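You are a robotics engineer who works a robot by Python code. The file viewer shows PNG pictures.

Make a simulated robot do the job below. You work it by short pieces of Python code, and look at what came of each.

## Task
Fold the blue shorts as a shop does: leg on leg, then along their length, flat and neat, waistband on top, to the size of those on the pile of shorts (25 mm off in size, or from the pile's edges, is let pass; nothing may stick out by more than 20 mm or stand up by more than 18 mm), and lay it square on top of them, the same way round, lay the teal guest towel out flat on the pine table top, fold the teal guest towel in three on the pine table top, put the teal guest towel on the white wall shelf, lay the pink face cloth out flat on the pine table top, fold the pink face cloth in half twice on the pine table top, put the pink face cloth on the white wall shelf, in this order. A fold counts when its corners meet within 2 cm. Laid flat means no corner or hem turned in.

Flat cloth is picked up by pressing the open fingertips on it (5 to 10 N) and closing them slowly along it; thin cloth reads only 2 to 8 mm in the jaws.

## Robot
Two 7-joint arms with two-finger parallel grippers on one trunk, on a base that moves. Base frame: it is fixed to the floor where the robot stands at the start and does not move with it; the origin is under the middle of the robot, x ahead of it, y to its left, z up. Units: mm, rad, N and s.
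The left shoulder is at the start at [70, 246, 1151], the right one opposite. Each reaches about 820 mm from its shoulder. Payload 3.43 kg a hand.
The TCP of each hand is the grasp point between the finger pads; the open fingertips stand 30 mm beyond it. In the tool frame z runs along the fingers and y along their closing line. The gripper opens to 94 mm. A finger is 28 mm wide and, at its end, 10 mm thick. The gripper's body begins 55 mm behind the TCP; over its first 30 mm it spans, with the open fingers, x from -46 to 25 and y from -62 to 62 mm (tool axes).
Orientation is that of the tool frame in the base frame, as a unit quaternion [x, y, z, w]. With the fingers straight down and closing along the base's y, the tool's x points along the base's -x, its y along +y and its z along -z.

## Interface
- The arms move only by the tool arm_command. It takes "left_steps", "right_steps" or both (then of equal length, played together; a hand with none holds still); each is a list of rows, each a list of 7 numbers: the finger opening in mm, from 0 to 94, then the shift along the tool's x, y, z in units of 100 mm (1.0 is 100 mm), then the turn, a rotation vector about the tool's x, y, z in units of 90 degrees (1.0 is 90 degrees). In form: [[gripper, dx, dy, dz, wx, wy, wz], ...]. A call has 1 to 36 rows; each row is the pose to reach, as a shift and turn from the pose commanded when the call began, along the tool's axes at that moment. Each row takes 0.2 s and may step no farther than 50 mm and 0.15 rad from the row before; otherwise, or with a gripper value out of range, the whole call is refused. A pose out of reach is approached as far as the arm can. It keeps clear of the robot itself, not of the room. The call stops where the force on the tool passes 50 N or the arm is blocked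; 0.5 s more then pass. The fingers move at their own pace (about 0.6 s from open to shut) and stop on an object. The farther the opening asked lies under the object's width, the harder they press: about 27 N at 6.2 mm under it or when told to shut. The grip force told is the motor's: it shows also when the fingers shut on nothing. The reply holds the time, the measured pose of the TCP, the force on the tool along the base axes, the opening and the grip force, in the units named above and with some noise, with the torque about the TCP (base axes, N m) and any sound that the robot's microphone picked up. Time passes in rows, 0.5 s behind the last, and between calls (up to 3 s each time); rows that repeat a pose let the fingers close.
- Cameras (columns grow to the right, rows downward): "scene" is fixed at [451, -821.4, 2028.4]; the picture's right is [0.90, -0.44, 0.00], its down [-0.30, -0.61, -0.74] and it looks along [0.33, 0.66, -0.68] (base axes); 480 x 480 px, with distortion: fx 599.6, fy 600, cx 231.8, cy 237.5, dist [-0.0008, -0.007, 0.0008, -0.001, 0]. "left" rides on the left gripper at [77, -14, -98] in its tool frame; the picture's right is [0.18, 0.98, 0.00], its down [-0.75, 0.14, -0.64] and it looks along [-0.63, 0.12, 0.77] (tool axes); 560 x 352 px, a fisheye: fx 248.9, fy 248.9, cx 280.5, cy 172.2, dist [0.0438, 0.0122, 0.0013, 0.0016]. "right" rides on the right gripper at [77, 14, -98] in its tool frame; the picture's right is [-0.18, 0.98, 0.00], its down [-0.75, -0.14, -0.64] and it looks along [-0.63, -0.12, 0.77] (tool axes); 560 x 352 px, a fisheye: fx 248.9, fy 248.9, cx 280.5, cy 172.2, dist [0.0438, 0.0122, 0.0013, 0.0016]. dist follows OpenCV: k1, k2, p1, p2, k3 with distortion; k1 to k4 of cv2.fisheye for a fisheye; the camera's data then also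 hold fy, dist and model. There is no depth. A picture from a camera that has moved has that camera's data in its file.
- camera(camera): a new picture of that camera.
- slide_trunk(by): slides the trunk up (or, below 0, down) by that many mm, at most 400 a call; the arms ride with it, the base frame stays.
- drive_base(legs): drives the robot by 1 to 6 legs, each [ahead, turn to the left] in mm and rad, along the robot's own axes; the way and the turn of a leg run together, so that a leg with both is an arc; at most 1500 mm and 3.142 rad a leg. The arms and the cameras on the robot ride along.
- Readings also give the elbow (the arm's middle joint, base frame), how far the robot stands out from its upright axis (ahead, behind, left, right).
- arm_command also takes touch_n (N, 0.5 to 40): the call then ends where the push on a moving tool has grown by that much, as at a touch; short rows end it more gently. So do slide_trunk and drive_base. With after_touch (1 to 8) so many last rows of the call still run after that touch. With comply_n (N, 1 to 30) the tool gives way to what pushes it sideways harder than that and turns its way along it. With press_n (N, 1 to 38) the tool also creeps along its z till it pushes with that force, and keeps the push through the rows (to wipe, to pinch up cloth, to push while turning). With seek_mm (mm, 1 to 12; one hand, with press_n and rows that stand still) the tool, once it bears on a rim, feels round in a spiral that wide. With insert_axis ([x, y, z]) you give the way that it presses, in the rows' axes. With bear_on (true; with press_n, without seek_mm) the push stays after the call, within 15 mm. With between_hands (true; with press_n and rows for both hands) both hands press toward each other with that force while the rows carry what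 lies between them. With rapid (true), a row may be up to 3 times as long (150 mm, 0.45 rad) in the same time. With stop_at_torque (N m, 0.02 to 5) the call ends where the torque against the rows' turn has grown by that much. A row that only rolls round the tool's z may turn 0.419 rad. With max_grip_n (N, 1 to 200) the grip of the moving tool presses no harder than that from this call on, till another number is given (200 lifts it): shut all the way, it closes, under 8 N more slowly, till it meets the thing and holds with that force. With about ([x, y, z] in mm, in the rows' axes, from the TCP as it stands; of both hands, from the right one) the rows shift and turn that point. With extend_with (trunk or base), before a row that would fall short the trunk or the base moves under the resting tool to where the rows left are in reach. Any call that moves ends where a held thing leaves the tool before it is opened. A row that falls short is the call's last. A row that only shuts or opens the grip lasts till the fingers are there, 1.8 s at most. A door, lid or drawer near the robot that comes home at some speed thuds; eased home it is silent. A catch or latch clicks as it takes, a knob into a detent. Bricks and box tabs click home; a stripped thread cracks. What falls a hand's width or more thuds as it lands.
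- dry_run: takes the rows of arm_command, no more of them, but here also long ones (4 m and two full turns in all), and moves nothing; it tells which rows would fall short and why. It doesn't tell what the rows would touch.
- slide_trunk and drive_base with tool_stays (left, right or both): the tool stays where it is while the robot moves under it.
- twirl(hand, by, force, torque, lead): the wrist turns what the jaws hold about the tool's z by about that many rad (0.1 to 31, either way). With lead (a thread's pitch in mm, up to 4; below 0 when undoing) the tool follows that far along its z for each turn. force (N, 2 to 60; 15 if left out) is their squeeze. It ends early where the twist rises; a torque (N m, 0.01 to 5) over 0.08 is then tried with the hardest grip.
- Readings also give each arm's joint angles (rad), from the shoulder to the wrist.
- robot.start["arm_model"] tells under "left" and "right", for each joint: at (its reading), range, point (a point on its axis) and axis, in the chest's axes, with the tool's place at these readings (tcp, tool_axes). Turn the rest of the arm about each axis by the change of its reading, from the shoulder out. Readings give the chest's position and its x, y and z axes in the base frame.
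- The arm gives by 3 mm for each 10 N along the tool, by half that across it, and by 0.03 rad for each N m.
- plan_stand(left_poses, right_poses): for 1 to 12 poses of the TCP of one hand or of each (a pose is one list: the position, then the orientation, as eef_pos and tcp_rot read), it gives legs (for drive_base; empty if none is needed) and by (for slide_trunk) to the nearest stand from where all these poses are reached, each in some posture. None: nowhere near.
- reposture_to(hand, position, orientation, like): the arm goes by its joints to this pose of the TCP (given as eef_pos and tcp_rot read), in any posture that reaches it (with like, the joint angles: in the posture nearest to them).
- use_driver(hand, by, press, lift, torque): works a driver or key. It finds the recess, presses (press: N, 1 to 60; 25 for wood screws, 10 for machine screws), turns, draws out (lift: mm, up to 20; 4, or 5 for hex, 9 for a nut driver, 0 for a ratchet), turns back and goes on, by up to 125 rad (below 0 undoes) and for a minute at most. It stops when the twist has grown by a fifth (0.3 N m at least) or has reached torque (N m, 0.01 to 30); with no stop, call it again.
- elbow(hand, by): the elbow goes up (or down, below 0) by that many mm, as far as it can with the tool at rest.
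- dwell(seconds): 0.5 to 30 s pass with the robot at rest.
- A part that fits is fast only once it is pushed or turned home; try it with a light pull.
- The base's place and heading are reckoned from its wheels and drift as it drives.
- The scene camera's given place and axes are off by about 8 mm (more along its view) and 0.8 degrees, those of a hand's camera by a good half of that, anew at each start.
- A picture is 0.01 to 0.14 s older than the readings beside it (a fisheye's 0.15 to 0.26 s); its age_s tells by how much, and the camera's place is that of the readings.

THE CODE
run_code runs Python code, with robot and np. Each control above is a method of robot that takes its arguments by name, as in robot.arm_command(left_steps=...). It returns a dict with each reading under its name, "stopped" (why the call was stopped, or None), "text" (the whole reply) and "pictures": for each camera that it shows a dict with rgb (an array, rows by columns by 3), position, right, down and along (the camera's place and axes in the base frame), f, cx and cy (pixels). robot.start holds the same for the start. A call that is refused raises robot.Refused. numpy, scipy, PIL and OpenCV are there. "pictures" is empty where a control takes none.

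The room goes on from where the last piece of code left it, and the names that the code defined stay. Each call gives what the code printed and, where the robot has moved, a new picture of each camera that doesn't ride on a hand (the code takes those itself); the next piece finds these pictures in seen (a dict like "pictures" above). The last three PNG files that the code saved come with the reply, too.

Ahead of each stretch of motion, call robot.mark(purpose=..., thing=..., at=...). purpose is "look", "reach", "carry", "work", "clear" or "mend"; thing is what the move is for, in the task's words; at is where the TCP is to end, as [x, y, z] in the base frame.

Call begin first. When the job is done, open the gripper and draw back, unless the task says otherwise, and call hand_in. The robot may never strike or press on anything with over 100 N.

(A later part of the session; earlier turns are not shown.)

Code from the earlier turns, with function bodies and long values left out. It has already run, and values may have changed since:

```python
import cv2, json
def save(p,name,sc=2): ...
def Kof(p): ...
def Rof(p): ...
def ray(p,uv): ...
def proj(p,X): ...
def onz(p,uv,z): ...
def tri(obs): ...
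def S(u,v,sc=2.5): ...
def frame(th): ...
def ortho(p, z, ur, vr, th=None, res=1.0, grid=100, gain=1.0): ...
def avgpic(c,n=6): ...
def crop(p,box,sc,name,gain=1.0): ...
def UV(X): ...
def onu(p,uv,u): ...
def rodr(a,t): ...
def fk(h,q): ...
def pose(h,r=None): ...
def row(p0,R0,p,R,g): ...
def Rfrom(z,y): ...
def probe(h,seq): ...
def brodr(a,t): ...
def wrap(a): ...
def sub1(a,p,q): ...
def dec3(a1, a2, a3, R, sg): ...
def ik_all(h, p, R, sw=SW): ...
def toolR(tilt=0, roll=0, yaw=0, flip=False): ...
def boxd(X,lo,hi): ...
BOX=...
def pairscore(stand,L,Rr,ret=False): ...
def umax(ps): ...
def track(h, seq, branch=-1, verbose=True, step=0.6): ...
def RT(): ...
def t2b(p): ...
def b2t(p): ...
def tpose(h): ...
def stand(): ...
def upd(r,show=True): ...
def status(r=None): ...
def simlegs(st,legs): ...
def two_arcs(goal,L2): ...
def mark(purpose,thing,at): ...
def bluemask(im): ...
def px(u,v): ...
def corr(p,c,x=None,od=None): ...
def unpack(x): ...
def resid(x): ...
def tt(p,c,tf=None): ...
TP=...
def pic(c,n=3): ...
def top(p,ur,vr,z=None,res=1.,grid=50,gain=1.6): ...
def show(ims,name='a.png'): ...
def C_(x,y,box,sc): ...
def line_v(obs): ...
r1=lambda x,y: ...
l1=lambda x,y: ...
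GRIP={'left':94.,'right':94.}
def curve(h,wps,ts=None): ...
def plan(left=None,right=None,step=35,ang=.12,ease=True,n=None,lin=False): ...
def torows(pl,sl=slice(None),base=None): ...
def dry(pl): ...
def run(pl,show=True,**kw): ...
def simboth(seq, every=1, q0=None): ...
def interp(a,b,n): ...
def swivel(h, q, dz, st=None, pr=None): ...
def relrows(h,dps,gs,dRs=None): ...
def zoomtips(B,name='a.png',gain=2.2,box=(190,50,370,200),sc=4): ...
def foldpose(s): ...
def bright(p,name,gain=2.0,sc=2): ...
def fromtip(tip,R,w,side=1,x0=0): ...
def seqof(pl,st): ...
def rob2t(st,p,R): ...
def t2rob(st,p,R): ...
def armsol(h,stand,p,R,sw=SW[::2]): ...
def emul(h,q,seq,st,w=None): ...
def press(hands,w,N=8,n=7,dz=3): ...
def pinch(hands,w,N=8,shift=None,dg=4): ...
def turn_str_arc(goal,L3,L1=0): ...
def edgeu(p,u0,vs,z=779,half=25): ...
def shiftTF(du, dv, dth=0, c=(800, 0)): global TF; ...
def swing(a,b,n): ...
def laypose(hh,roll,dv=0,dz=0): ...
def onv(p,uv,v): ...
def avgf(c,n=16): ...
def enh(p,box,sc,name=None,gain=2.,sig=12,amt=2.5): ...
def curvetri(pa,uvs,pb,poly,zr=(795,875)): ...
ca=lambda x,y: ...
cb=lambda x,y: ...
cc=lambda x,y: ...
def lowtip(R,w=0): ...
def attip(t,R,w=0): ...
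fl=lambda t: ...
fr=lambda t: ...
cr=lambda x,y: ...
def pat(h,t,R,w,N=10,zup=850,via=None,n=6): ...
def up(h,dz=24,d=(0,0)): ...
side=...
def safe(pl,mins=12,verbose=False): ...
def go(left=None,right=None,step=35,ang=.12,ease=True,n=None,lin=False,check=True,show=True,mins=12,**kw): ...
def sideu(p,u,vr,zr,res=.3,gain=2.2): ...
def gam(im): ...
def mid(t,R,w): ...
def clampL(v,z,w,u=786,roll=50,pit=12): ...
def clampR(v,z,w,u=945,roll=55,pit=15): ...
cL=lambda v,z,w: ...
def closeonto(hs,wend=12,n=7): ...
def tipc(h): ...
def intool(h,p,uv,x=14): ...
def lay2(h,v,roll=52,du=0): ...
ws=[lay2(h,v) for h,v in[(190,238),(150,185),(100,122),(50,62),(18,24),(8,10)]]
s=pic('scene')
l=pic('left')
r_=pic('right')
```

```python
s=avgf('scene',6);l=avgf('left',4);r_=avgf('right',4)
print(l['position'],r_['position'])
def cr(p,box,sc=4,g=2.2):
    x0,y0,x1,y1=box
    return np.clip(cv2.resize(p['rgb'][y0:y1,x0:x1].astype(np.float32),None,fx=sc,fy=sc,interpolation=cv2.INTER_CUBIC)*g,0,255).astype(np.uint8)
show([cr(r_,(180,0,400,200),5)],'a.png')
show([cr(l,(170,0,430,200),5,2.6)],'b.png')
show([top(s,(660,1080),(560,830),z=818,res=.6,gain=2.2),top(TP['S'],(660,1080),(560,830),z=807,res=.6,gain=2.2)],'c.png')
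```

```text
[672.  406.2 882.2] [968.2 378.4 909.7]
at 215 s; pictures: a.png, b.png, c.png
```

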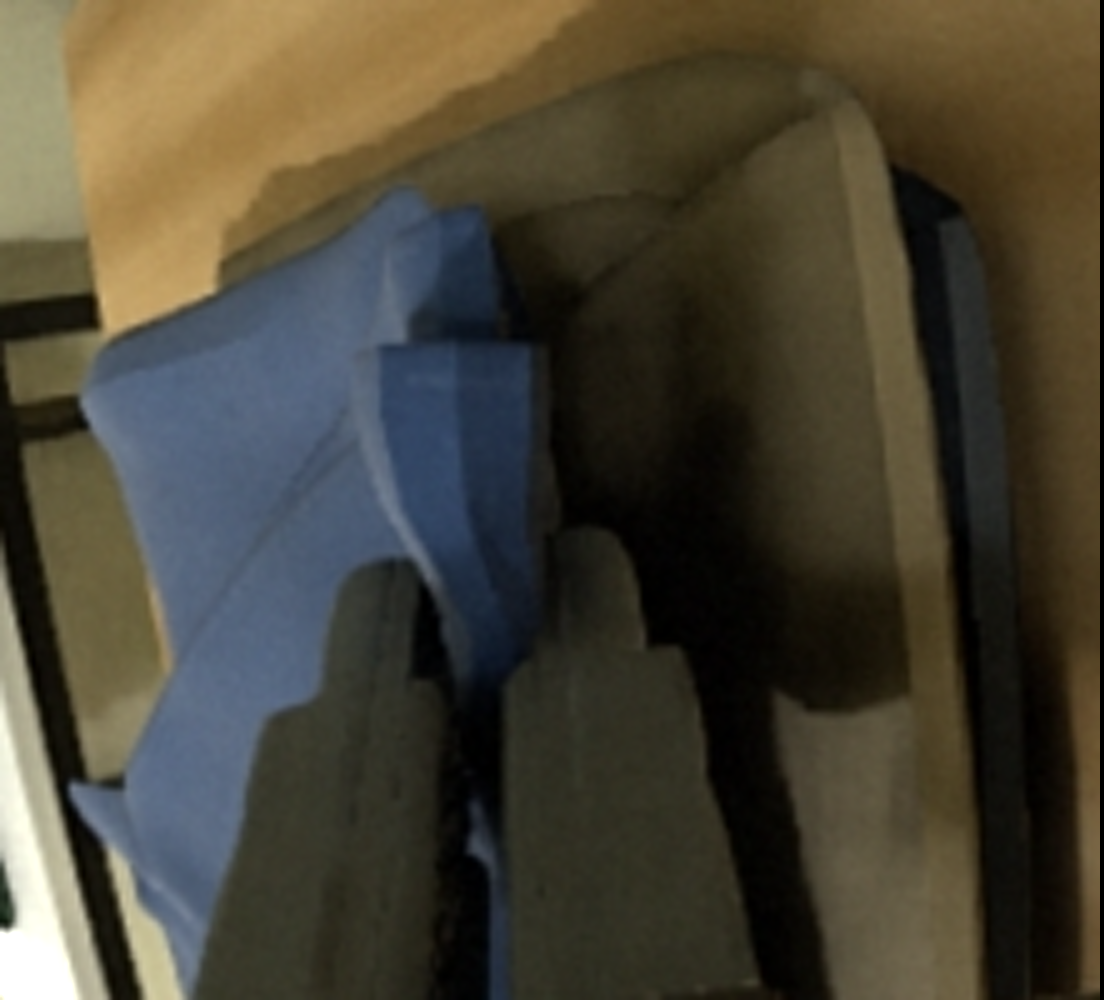

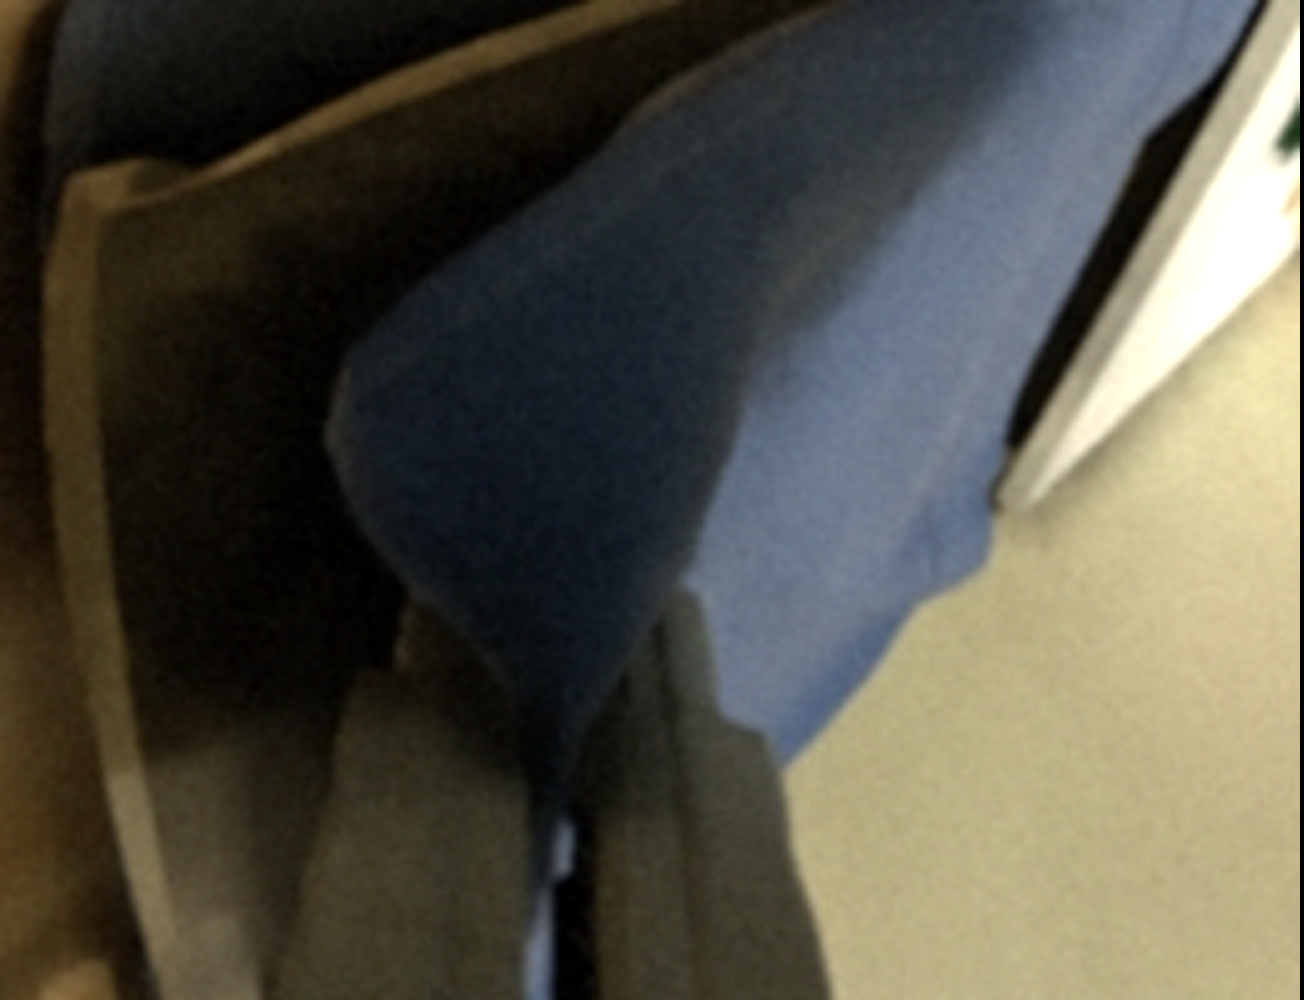

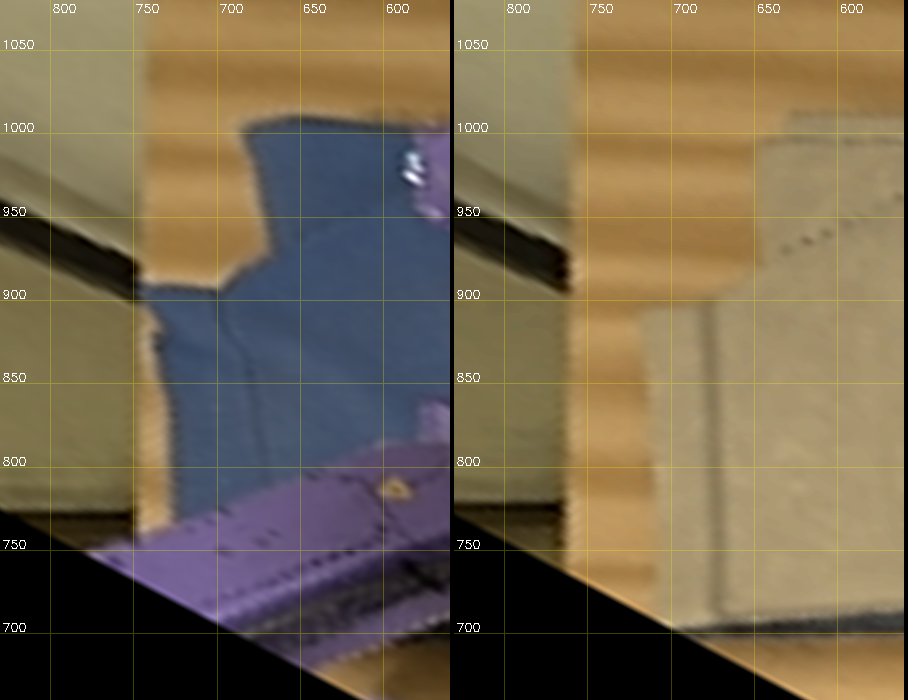

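```python
B=(180,0,400,200)
for nm,xy in dict(nose1=(545,345),nose1top=(360,350),nose2=(485,208),nose2b=(500,335),cor=(405,187),noseG=(540,600),hemc=(85,395)).items():
    uv=C_(*xy,B,5);print(nm,[onz(r_,[uv],z)[0].round() for z in(812,820,828,836)])
for nm,xy in dict(pilec=(835,105),pilee=(905,650),pilefar=(600,85)).items():
    print(nm,onz(r_,[C_(*xy,B,5)],807)[0].round())
B=(170,0,430,200)
for nm,xy in dict(nose=(330,430),e1=(350,360),e2=(640,100),e3=(820,10),n2=(410,590)).items():
    uv=C_(*xy,B,5);print(nm,[onz(l,[uv],z)[0].round() for z in(812,820,828,836)])
for nm,xy in dict(pilec=(105,215),pilee=(130,700),pn=(400,115),pn2=(670,5)).items():
    print(nm,onz(l,[C_(*xy,B,5)],807)[0].round())
```

```text
nose1 [array([983., 510., 812.]), array([981., 499., 820.]), array([980., 489., 828.]), array([979., 478., 836.])]
nose1top [array([990., 559., 812.]), array([988., 545., 820.]), array([986., 530., 828.]), array([985., 515., 836.])]
nose2 [array([1003.,  519.,  812.]), array([1000.,  507.,  820.]), array([997., 496., 828.]), array([994., 484., 836.])]
nose2b [array([986., 520., 812.]), array([984., 508., 820.]), array([983., 497., 828.]), array([981., 485., 836.])]
cor [array([1011.,  538.,  812.]), array([1008.,  525.,  820.]), array([1004.,  512.,  828.]), array([1001.,  499.,  836.])]
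noseG [array([949., 520., 812.]), array([950., 508., 820.]), array([952., 496., 828.]), array([954., 485., 836.])]
hemc [array([1007.,  719.,  812.]), array([1004.,  691.,  820.]), array([1000.,  663.,  828.]), array([997., 636., 836.])]
pilec [1001.  462.  807.]
pilee [944. 461. 807.]
pilefar [1014.  498.  807.]
nose [array([749., 476., 812.]), array([740., 468., 820.]), array([731., 460., 828.]), array([722., 452., 836.])]
e1 [array([741., 478., 812.]), array([733., 470., 820.]), array([725., 461., 828.]), array([717., 453., 836.])]
e2 [array([722., 516., 812.]), array([716., 503., 820.]), array([711., 491., 828.]), array([705., 478., 836.])]
e3 [array([715., 549., 812.]), array([710., 533., 820.]), array([705., 517., 828.]), array([700., 500., 836.])]
n2 [array([781., 492., 812.]), array([769., 482., 820.]), array([756., 472., 828.]), array([744., 462., 836.])]
pilec [720. 455. 807.]
pilee [777. 453. 807.]
pn [720. 486. 807.]
pn2 [714. 525. 807.]
at 215 s; pictures: none, as the robot has not moved
```

```python
def lay3(h,vl,vr,du=0,roll=52):
    a=lay2(h,vl,roll,du)[0];b=lay2(h,vr,roll,du)[1];return a,b
ws=[lay3(6,2,-6,-2),lay3(2,-6,-21,-4)]
mark('carry','blue shorts',ws[-1][0][0])
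r=go([(w[0][0],w[0][1],0) for w in ws],[(w[1][0],w[1][1],0) for w in ws],step=7,mins=8)
s=avgf('scene',6);l=avgf('left',4);r_=avgf('right',4)
show([cr(r_,(180,0,400,200),4),cr(l,(170,0,430,200),4,2.6)],'a.png')
show([top(s,(660,1080),(560,830),z=818,res=.6,gain=2.2),top(TP['S'],(660,1080),(560,830),z=807,res=.6,gain=2.2)],'c.png')
show([top(l,(660,1080),(400,830),z=818,res=.6,gain=2.2),top(r_,(660,1080),(400,830),z=818,res=.6,gain=2.2)],'b.png')
```

```text
safe {'left': {'table': 47}, 'right': {'table': 39}} gap 37 Eend {'left': array([ 504.,  549., 1056.]), 'right': array([781., -16., 986.])}
dry 6 every row is in reach
extra {"left joints allow a turn about the tool's z of": [3.142, -1.222], "right joints allow a turn about the tool's z of": [4.363, -2.967]}
L [774.5 456.8 843.7] z [0.28, 0.76, -0.58] y [-0.02, 0.61, 0.79] F [ 0.8 -1.2  0.7] w 10.1 g 26.8 elb [ 506.  549. 1058.] q [ 1.5 -0.3  1.2  1.3 -1.5 -2.3  1.7]
R [931.1 448.9 844.1] z [0.37, 0.74, -0.57] y [0.02, -0.61, -0.79] F [ 0.  -0.6 -0.9] w 10.4 g 25.8 elb [785. -16. 989.] q [ 0.9  1.1  2.   1.9 -2.2 -0.7 -1.1]
stand [ 320.6  240.2   38.2 1081.9] t 216.4
at 216 s; pictures: scene, a.png, c.png, b.png
```

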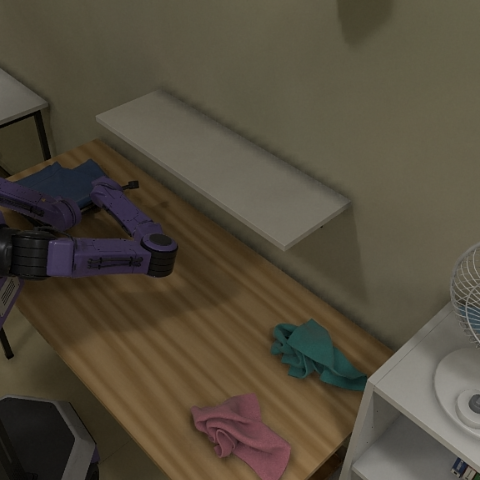

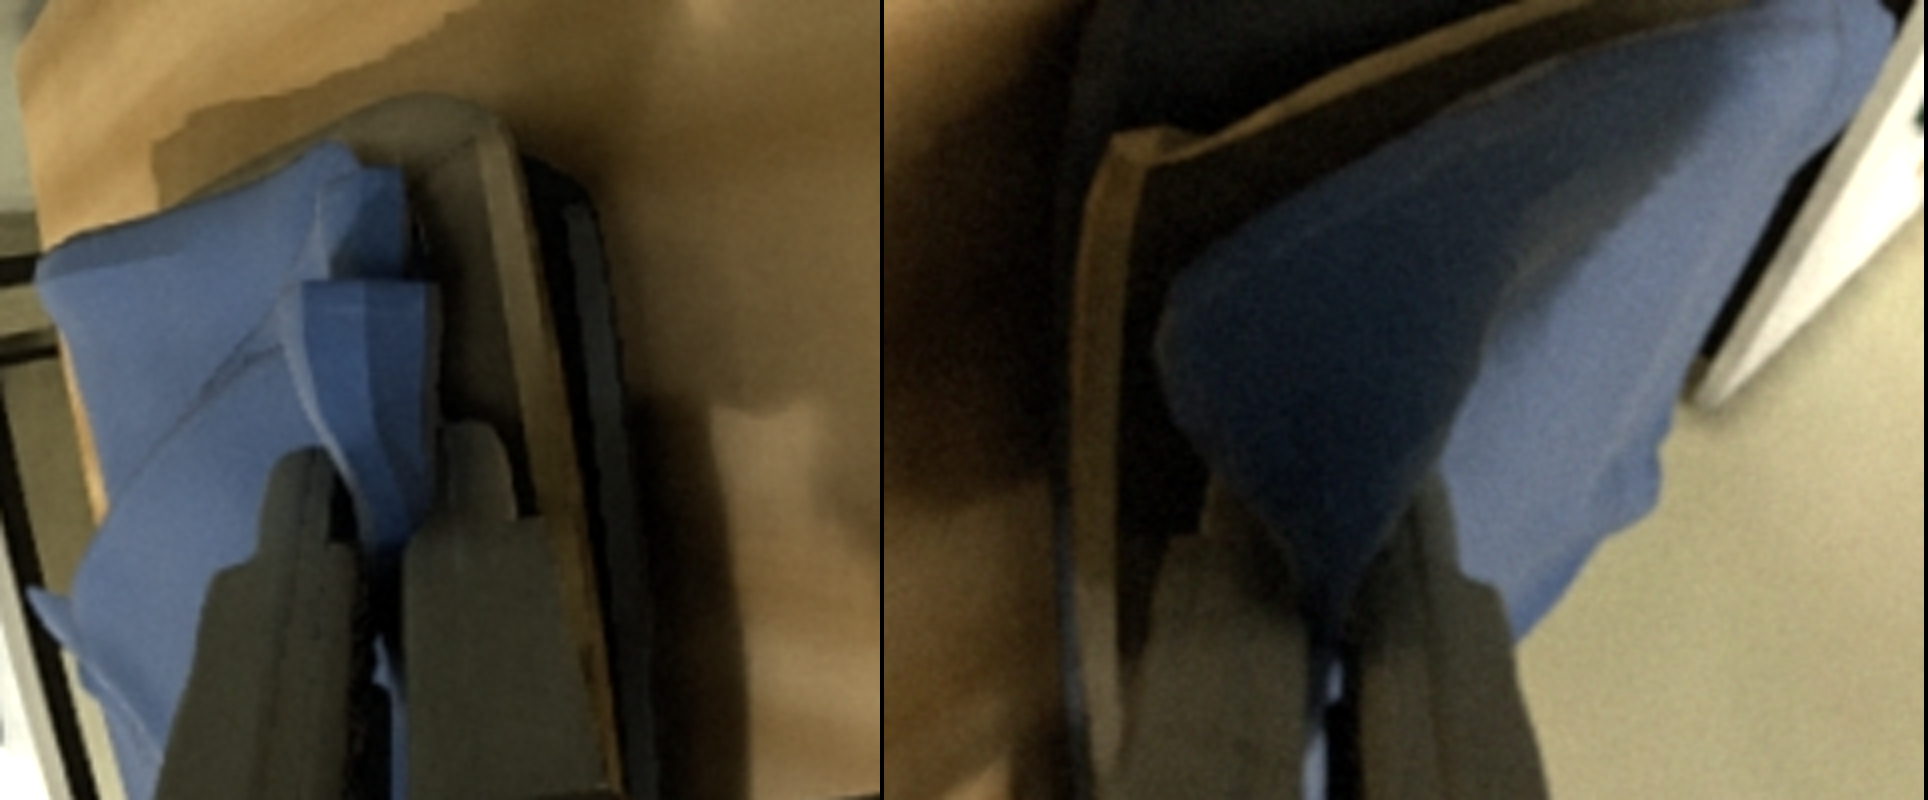

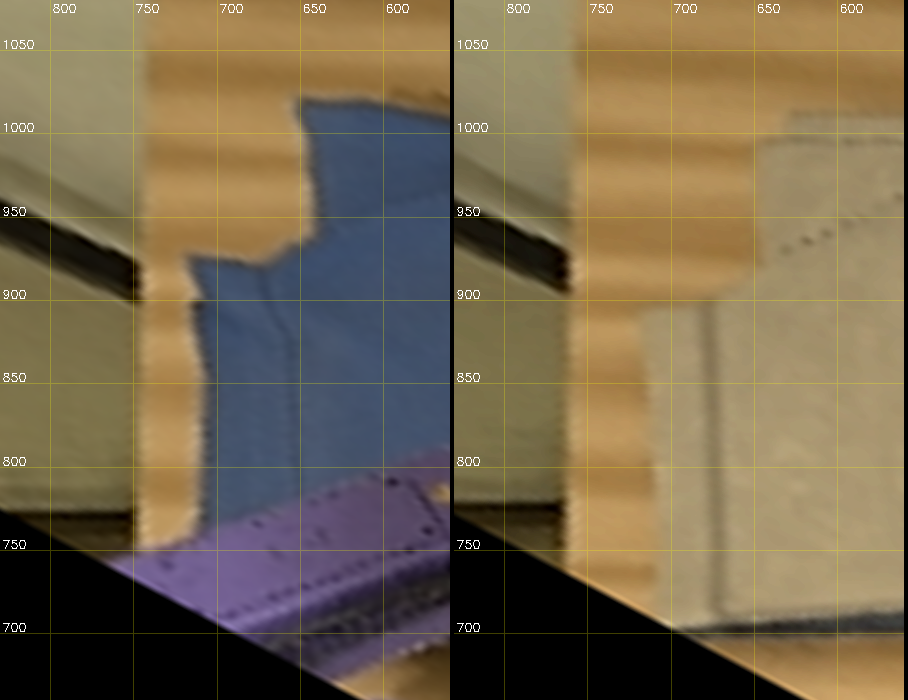

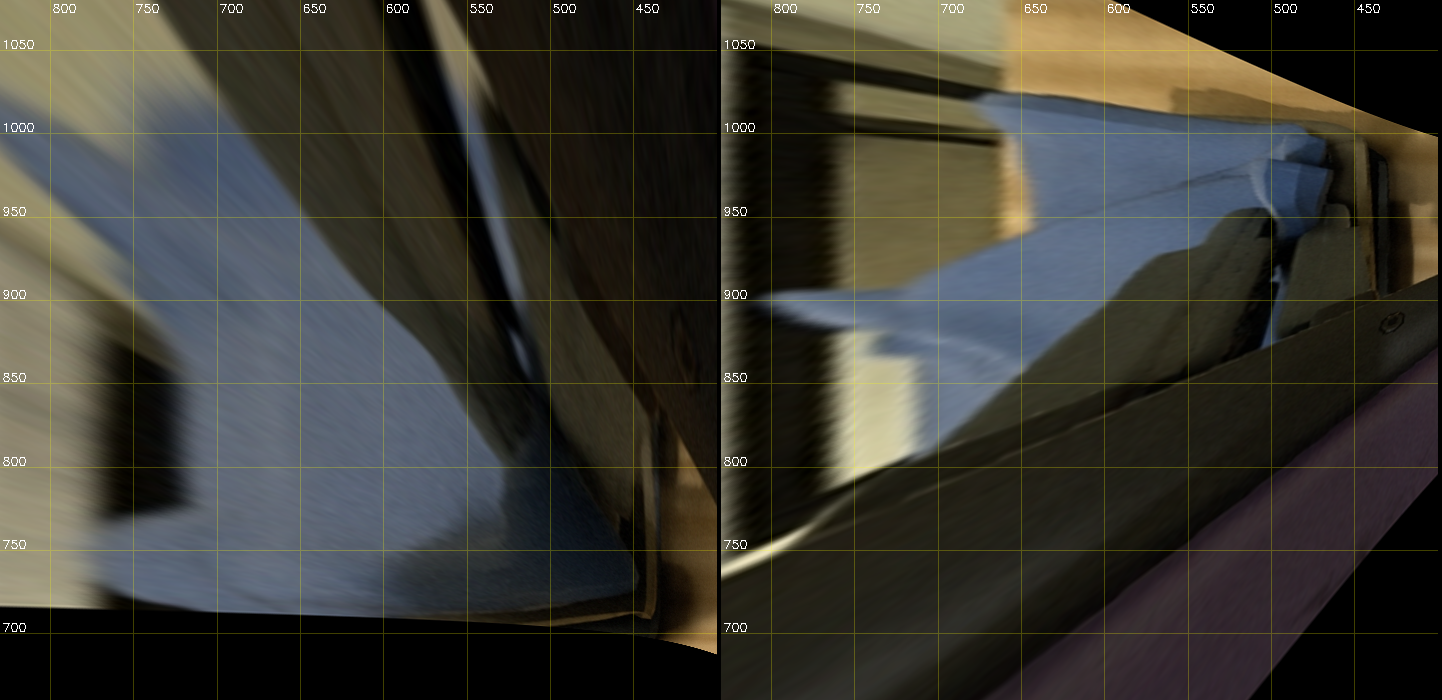

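```python
w=lay3(1,-6,-20,-10)
mark('carry','blue shorts',w[0][0])
r=go([(w[0][0],w[0][1],0)],[(w[1][0],w[1][1],0)],step=5,mins=8,check=False,show=False)
mark('clear','blue shorts',w[0][0]+[0,-50,12])
W=26;kw={}
for h,sg in(('left',1),('right',-1)):
    p,R=tpose(h);o=R.apply([0,sg*(W-10)/2,0])
    d=[o*.5,o,o]+[o+np.array([0,-a,b]) for a,b in[(4,0),(12,0),(22,0),(32,0),(42,2),(50,8),(54,14)]]
    kw[h+'_steps']=relrows(h,d,[18]+[W]*9);GRIP[h]=W
r=upd(robot.arm_command(**kw))
s=avgf('scene',6);l=avgf('left',4);r_=avgf('right',4)
show([cr(r_,(140,0,400,200),3.5),cr(l,(190,0,450,200),3.5,2.6)],'a.png')
show([top(s,(660,1080),(420,800),z=818,res=.6,gain=2.2),top(TP['S'],(660,1080),(420,800),z=807,res=.6,gain=2.2)],'c.png')
show([top(l,(660,1080),(400,830),z=818,res=.6,gain=2.2),top(r_,(660,1080),(400,830),z=818,res=.6,gain=2.2)],'b.png')
```

```text
extra {"left joints allow a turn about the tool's z of": [3.142, 0.0], "right joints allow a turn about the tool's z of": [4.189, -1.92]}
L [767.8 408.8 861.8] z [0.29, 0.76, -0.58] y [-0.02, 0.61, 0.79] F [-0.3 -2.1 -0.3] w 25.9 g 0.0 elb [ 509.  523. 1037.] q [ 1.4 -0.4  1.4  1.2 -1.4 -2.5  1.8]
R [924.9 400.4 861.2] z [0.36, 0.74, -0.57] y [0.02, -0.62, -0.79] F [ 0.5 -1.7 -1.4] w 26.3 g 0.1 elb [ 771.  -61. 1019.] q [ 0.9  1.3  2.   2.  -2.2 -0.6 -1.1]
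stand [ 320.6  240.1   38.2 1082.2] t 221.2
at 221 s; pictures: scene, a.png, c.png, b.png
```

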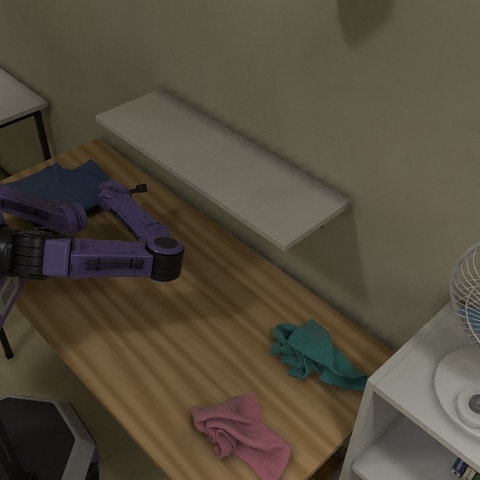

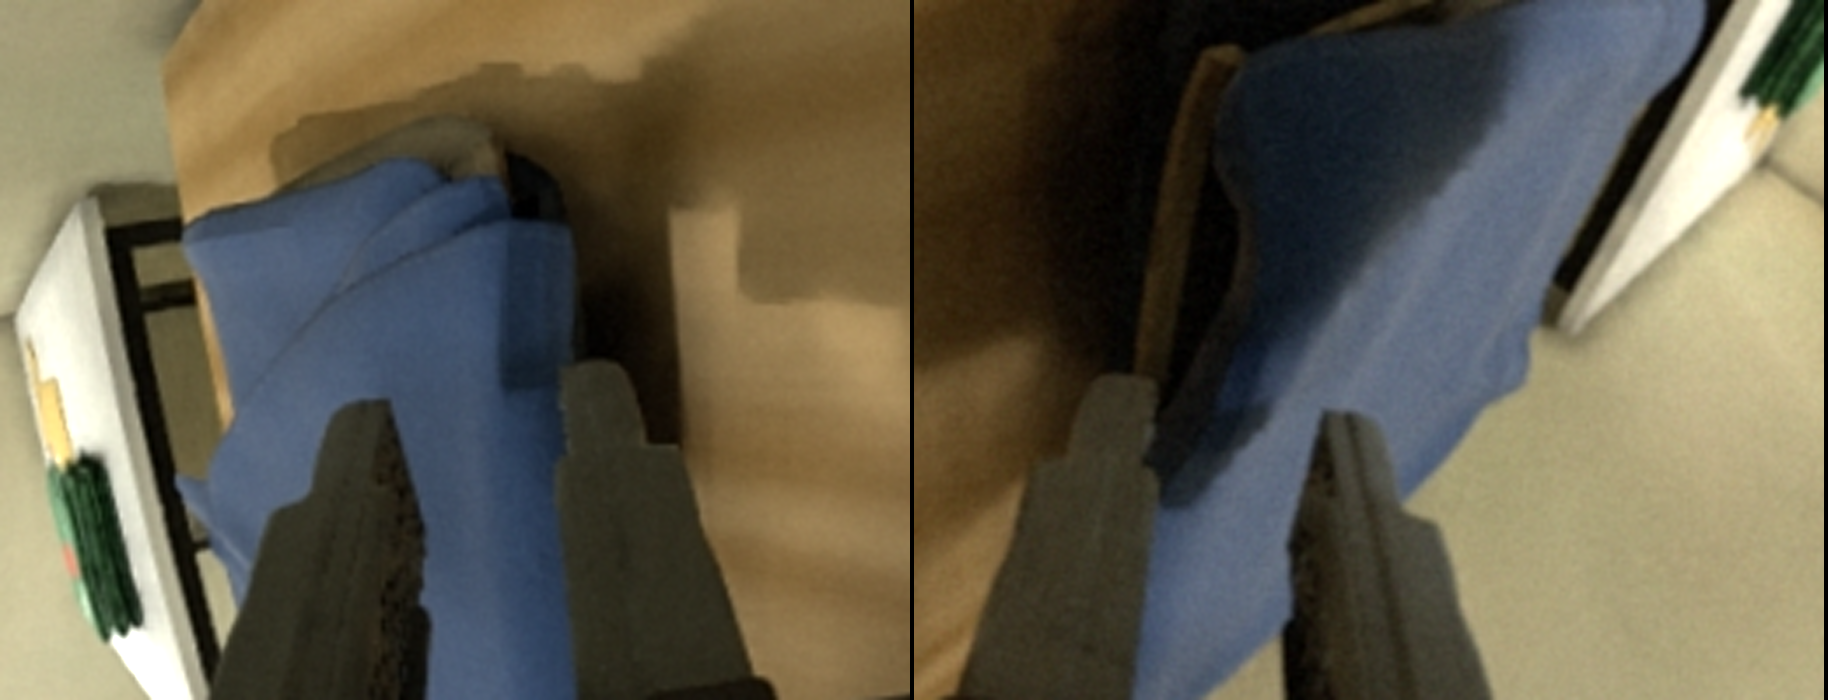

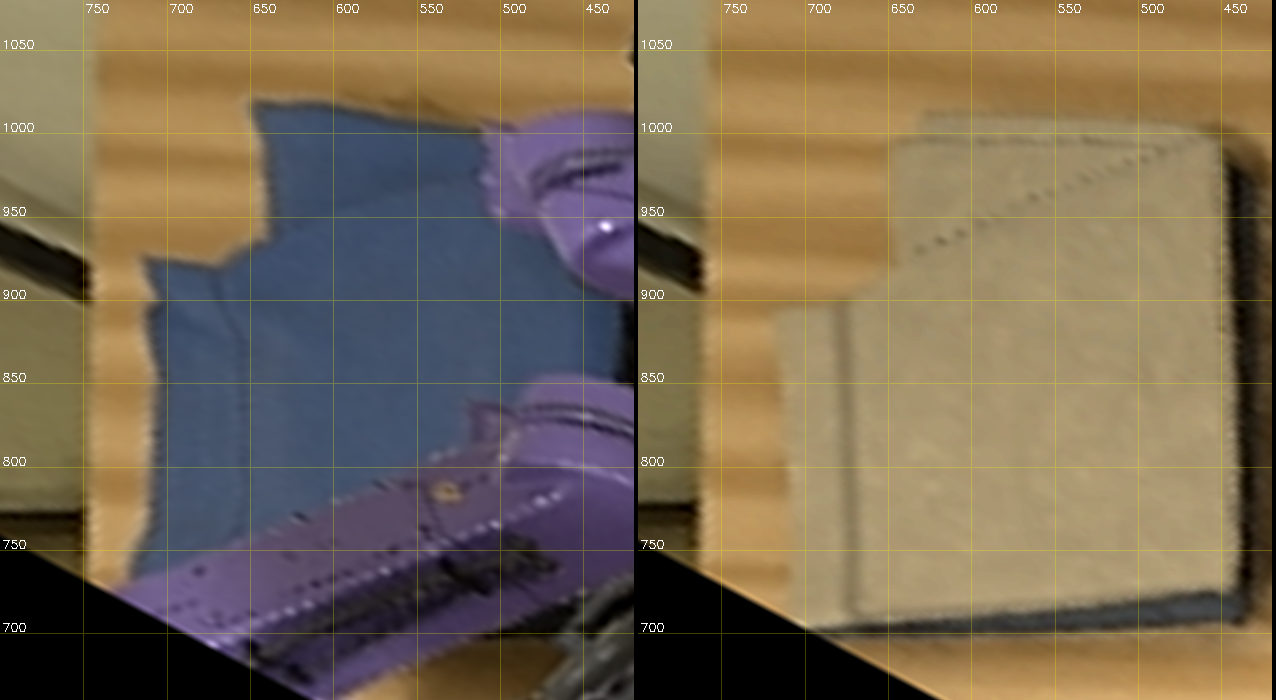

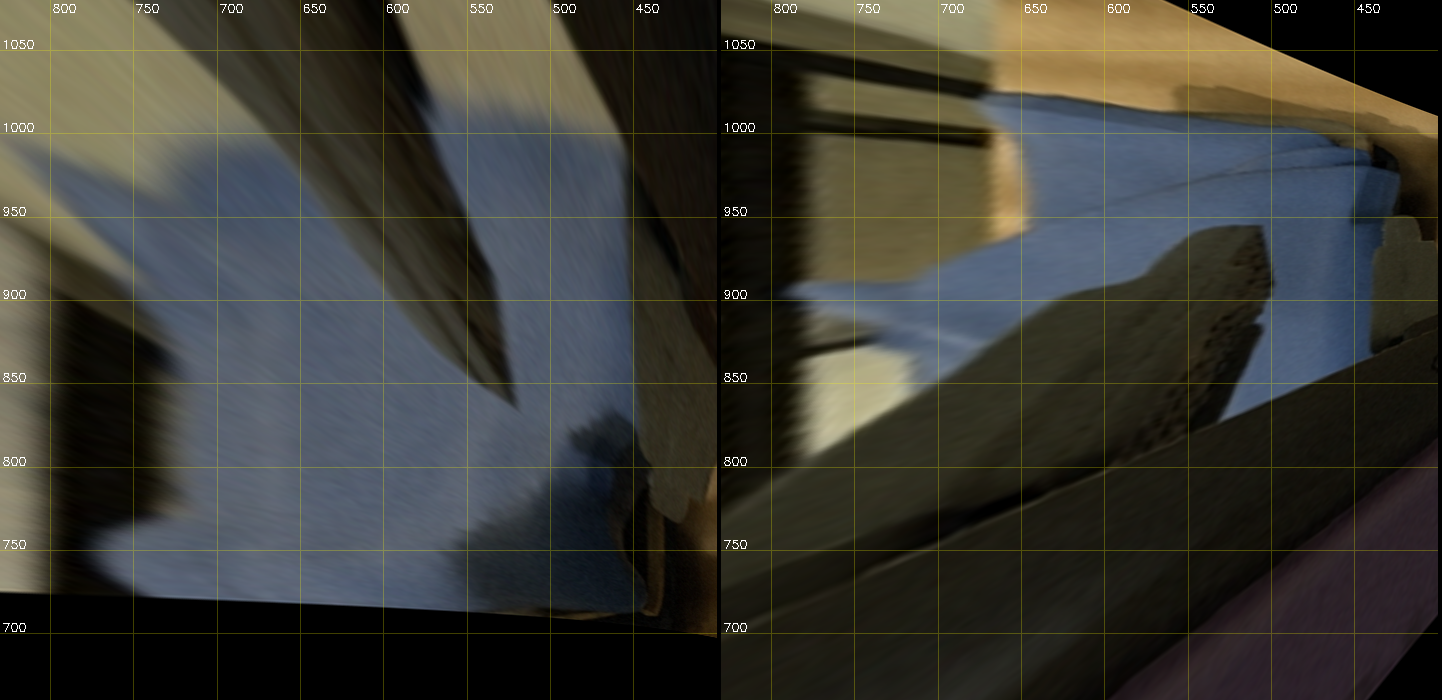

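```python
BR=(140,0,400,200);BL=(190,0,450,200)
print(l['position'],r_['position'])
def sp(u,v,z): return proj(s,np.array([[u,v,z]],float))[0]
print('wb tip',tri([(r_,[C_(178,478,BR,3.5)]),(l,[C_(1525-914,380,BL,3.5)])]), tri([(r_,[C_(178,478,BR,3.5)]),(s,[sp(926,715,818)])]))
print('hem',tri([(r_,[C_(185,238,BR,3.5)]),(s,[sp(1019,652,818)])]))
show([side(r_,700,(780,1060),(780,870),res=.3)],'a.png')
show([cr(l,(330,0,480,140),6,2.6),cr(r_,(170,30,320,170),6,2.2)],'b.png')
for nm,xy in dict(n1=(572,230),n2=(575,350),n0=(505,195),n3=(570,650)).items():
    print(nm,[onz(r_,[C_(*xy,BR,3.5)],z)[0].round() for z in(795,803,811,819)])
```

```text
[664.1 341.4 893.1] [960.2 297.8 922.8]
wb tip (array([916. , 711.2, 833.5]), [np.float64(1.0414258342426281), np.float64(1.0414258342426863)]) (array([917. , 693.4, 835.2]), [np.float64(1.3908860142652204), np.float64(1.390886014265152)])
hem (array([1015.5,  644.2,  824.5]), [np.float64(0.800774023428835), np.float64(0.8007740234290884)])
n1 [array([978., 450., 795.]), array([977., 440., 803.]), array([976., 431., 811.]), array([975., 421., 819.])]
n2 [array([952., 455., 795.]), array([952., 445., 803.]), array([953., 435., 811.]), array([953., 425., 819.])]
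n0 [array([991., 472., 795.]), array([989., 461., 803.]), array([987., 451., 811.]), array([985., 440., 819.])]
n3 [array([873., 473., 795.]), array([879., 462., 803.]), array([884., 451., 811.]), array([890., 440., 819.])]
at 221 s; pictures: a.png, b.png
```

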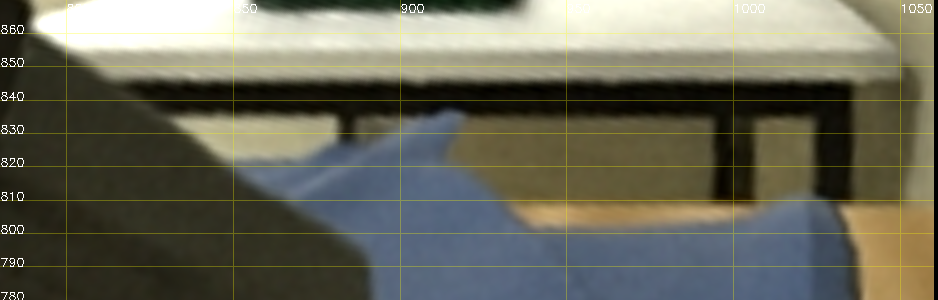

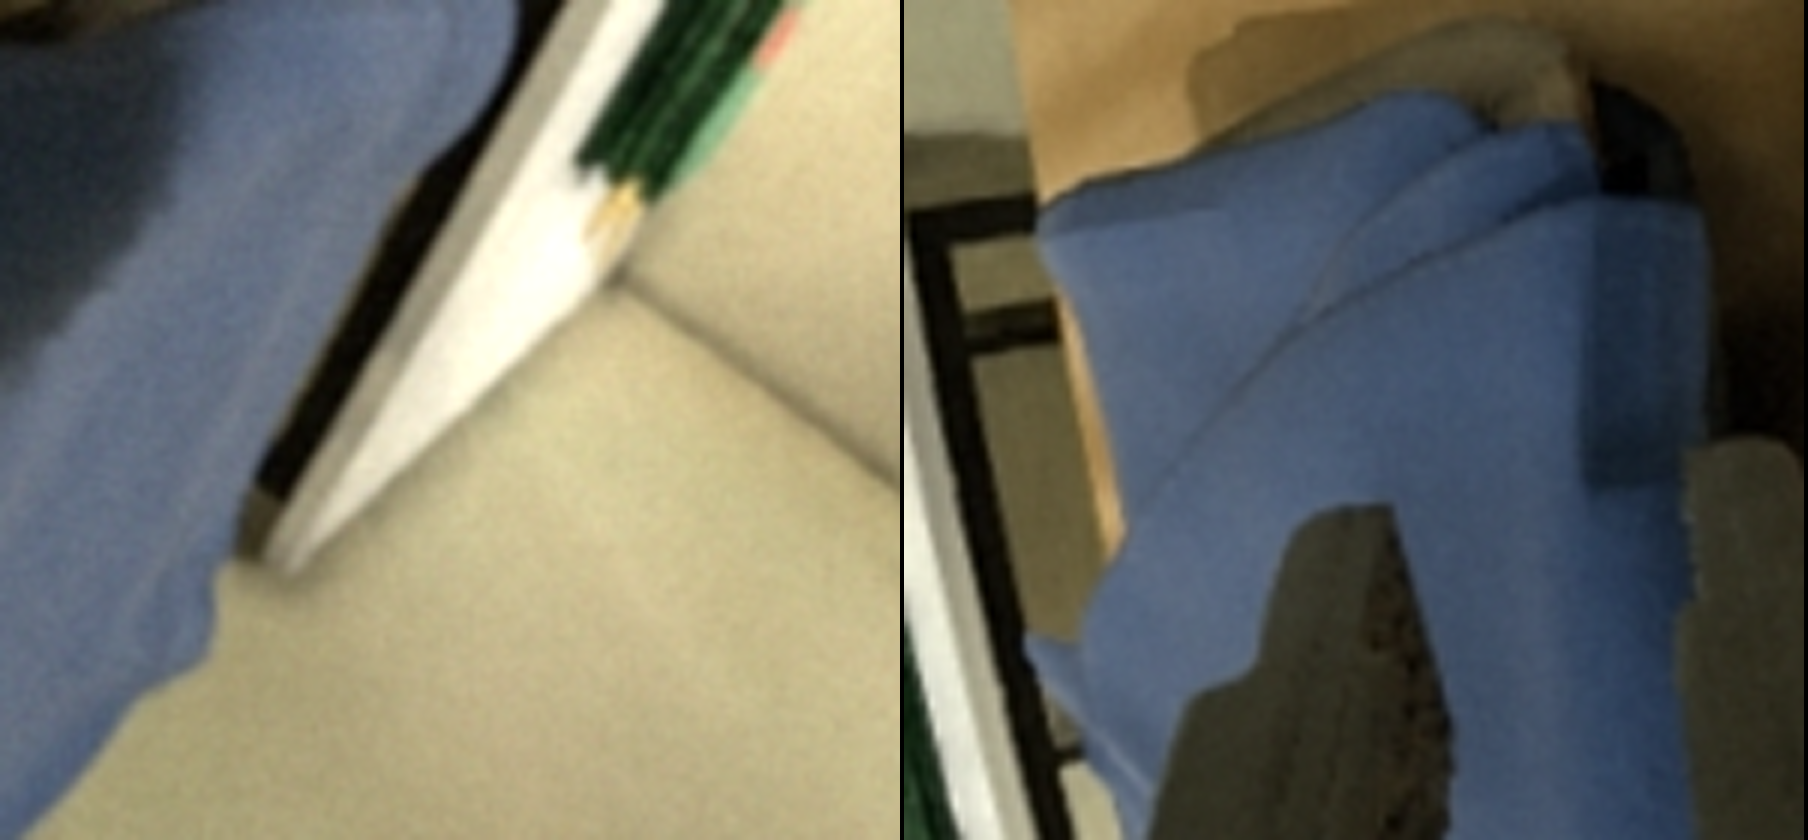

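```python
RL=toolR(8,roll=10,yaw=2);RR=toolR(15,roll=22,yaw=2,flip=True)
pl=plan([(np.array([760,470,910.]),toolR(14,roll=38,yaw=2),26),(np.array([735,680,945.]),RL,26)],
        [(np.array([922,420,900.]),toolR(20,roll=42,yaw=2,flip=True),26),(np.array([915,490,935.]),RR,26)],30)
print(safe(pl),dry(pl))
```

```text
safe {'left': {'table': 70}, 'right': {'shelf': 12, 'table': 61}} gap 41 Eend {'left': array([ 394.,  707., 1032.]), 'right': array([ 816.,   94., 1041.])}
dry 12 every row is in reach
True True
at 221 s; pictures: scene
```

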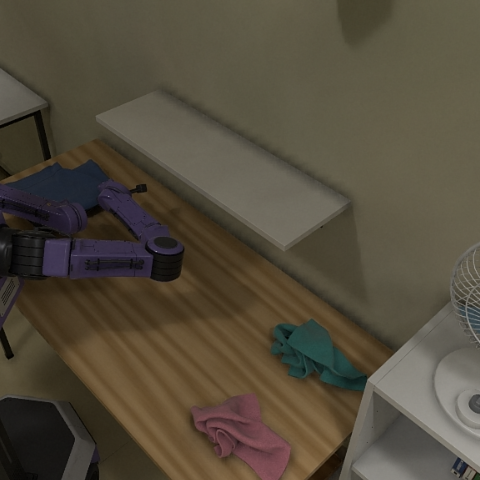

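```python
RR=toolR(20,roll=25,yaw=2,flip=True)
pl=plan([(np.array([760,470,910.]),toolR(14,roll=38,yaw=2),26),(np.array([735,680,945.]),RL,26)],
        [(np.array([920,420,890.]),toolR(22,roll=42,yaw=2,flip=True),26),(np.array([905,480,915.]),RR,26)],30)
if safe(pl,25) and dry(pl):
    mark('look','blue shorts',(735,680,945));run(pl)
    s=avgf('scene',6);l=avgf('left',4);r_=avgf('right',4)
    print(l['position'],r_['position'])
    show([cr(l,(0,0,560,352),1.7,2.0),cr(r_,(0,0,560,352),1.7,2.0)],'a.png')
    show([top(l,(660,1080),(400,800),z=815,res=.5,gain=2.2),top(r_,(660,1080),(400,800),z=810,res=.5,gain=2.2)],'b.png')
```

```text
safe {'left': {'table': 70}, 'right': {'shelf': 44, 'table': 60}} gap 41 Eend {'left': array([ 394.,  707., 1032.]), 'right': array([ 812.,   72., 1025.])}
dry 12 every row is in reach
extra {"left joints allow a turn about the tool's z of": [4.189, -2.094], "right joints allow a turn about the tool's z of": [4.014, -1.92]}
L [733.8 679.9 943.2] z [0.13, 0.17, -0.98] y [-0.04, 0.98, 0.17] F [-0.2 -1.3 -0.7] w 25.9 g 0.1 elb [ 391.  714. 1044.] q [ 1.4  0.4  1.9  1.4 -1.2 -2.2  1.1]
R [905.4 480.6 914.7] z [0.33, 0.41, -0.85] y [0.03, -0.91, -0.42] F [ 0.8 -1.2 -1. ] w 26.3 g 0.0 elb [ 816.   73. 1022.] q [ 1.2  0.8  2.   1.8 -1.6 -1.6 -1. ]
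stand [ 320.6  240.1   38.2 1082.2] t 224.1
[ 643.   646.9 1026.9] [ 945.5  418.6 1014.4]
at 224 s; pictures: scene, a.png, b.png
```

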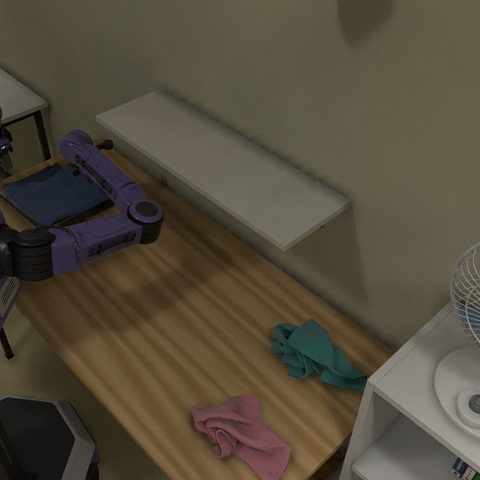

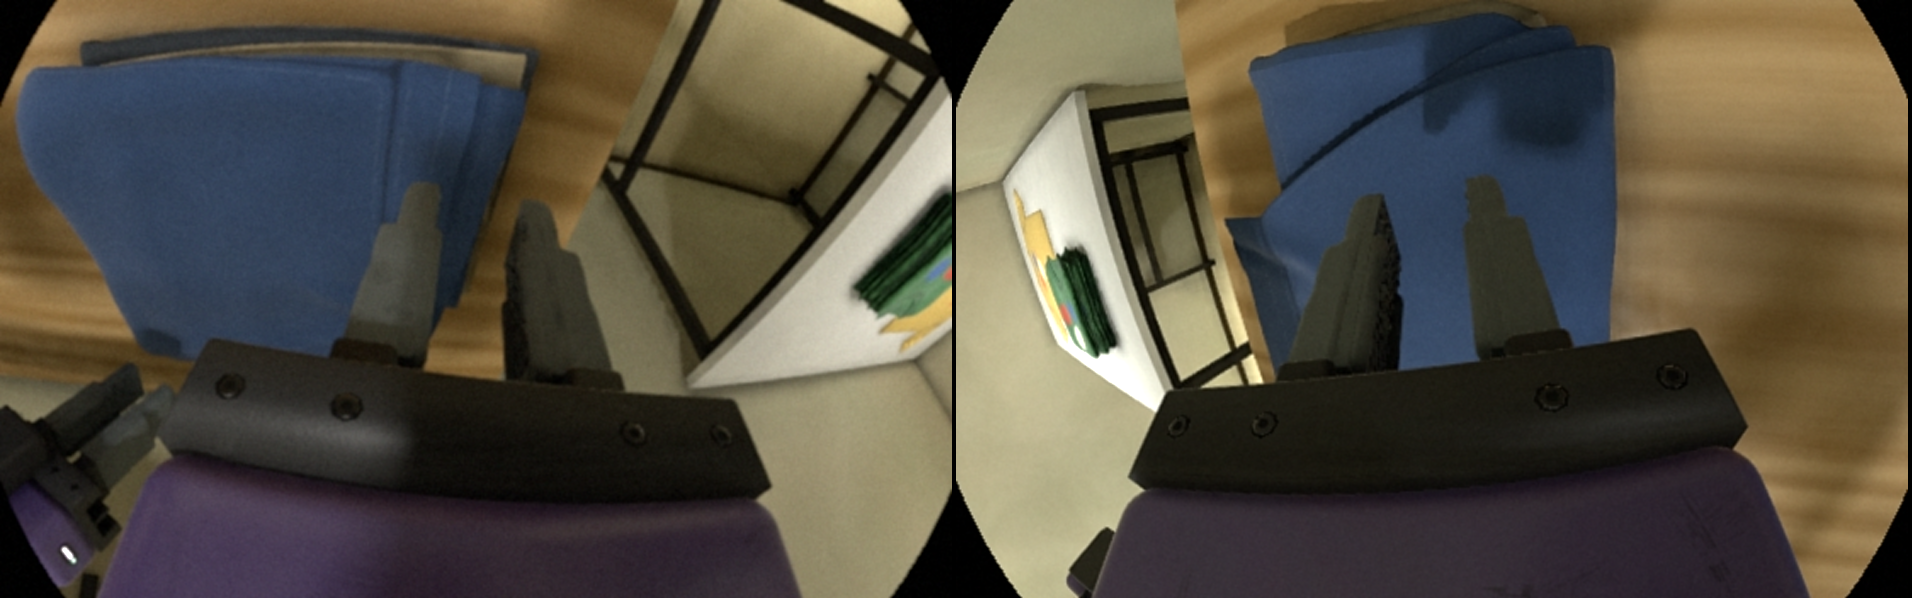

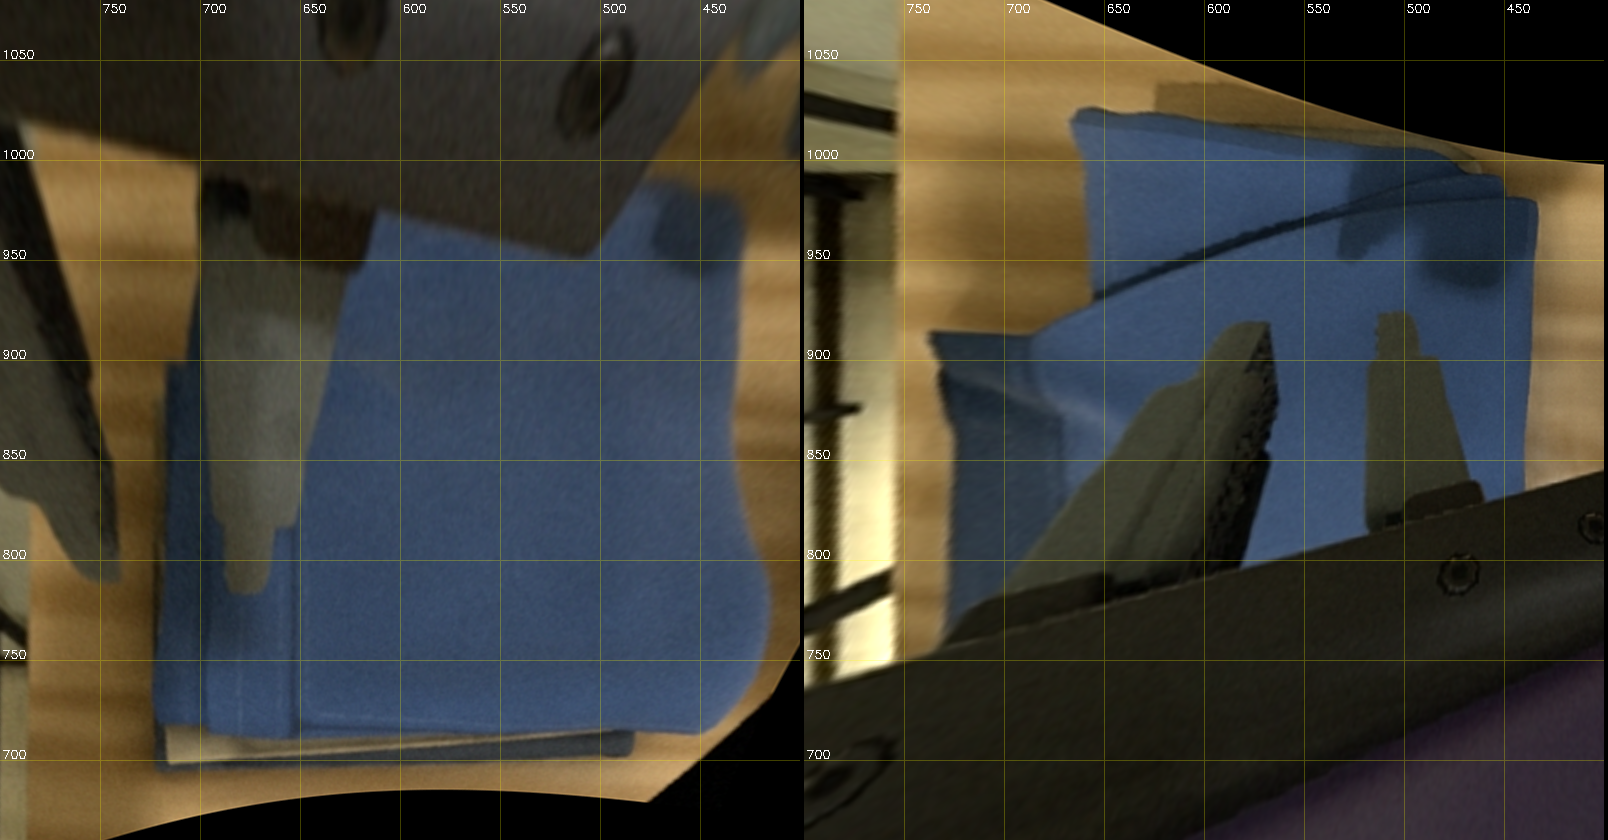

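```python
Rs=toolR(0,yaw=90)
mark('reach','blue shorts',(832,672,860))
r=go(left=[(np.array([800,676,915.]),toolR(3,roll=3,yaw=62),70),(np.array([830,672,880.]),Rs,92),(np.array([830,672,860.]),Rs,92)],step=28)
l=avgf('left',3)
show([cr(l,(0,0,560,352),1.7,2.0),top(l,(680,1040),(520,780),z=820,res=.6,gain=2.2)],'a.png')
```

```text
safe {'left': {}} gap 130 Eend {'left': array([ 499.,  569., 1067.])}
dry 17 left hand would fall short: row 14, 15, 16, 17 (row 14: the arm is stretched; short by 12.0 mm and 0.105 rad; no clear posture reaches the last pose from here; it does with the base 100.0 mm ahead and 0.0 to the left; it does with the tool turned by [0.157, -0.506, 0.0] rad about the base axes; with extend_with the robot looks for a place from which the rows are in reach)
Traceback (most recent call last):
  File "code96", line 3, in <module>
    r=go(left=[(np.array([800,676,915.]),toolR(3,roll=3,yaw=62),70),(np.array([830,672,880.]),Rs,92),(np.array([830,672,860.]),Rs,92)],step=28)
  File "code66", line 24, in go
    if not dry(pl): raise RuntimeError('not in reach')
                    ^^^^^^^^^^^^^^^^^^^^^^^^^^^^^^^^^^
RuntimeError: not in reach
at 224 s; pictures: scene
```

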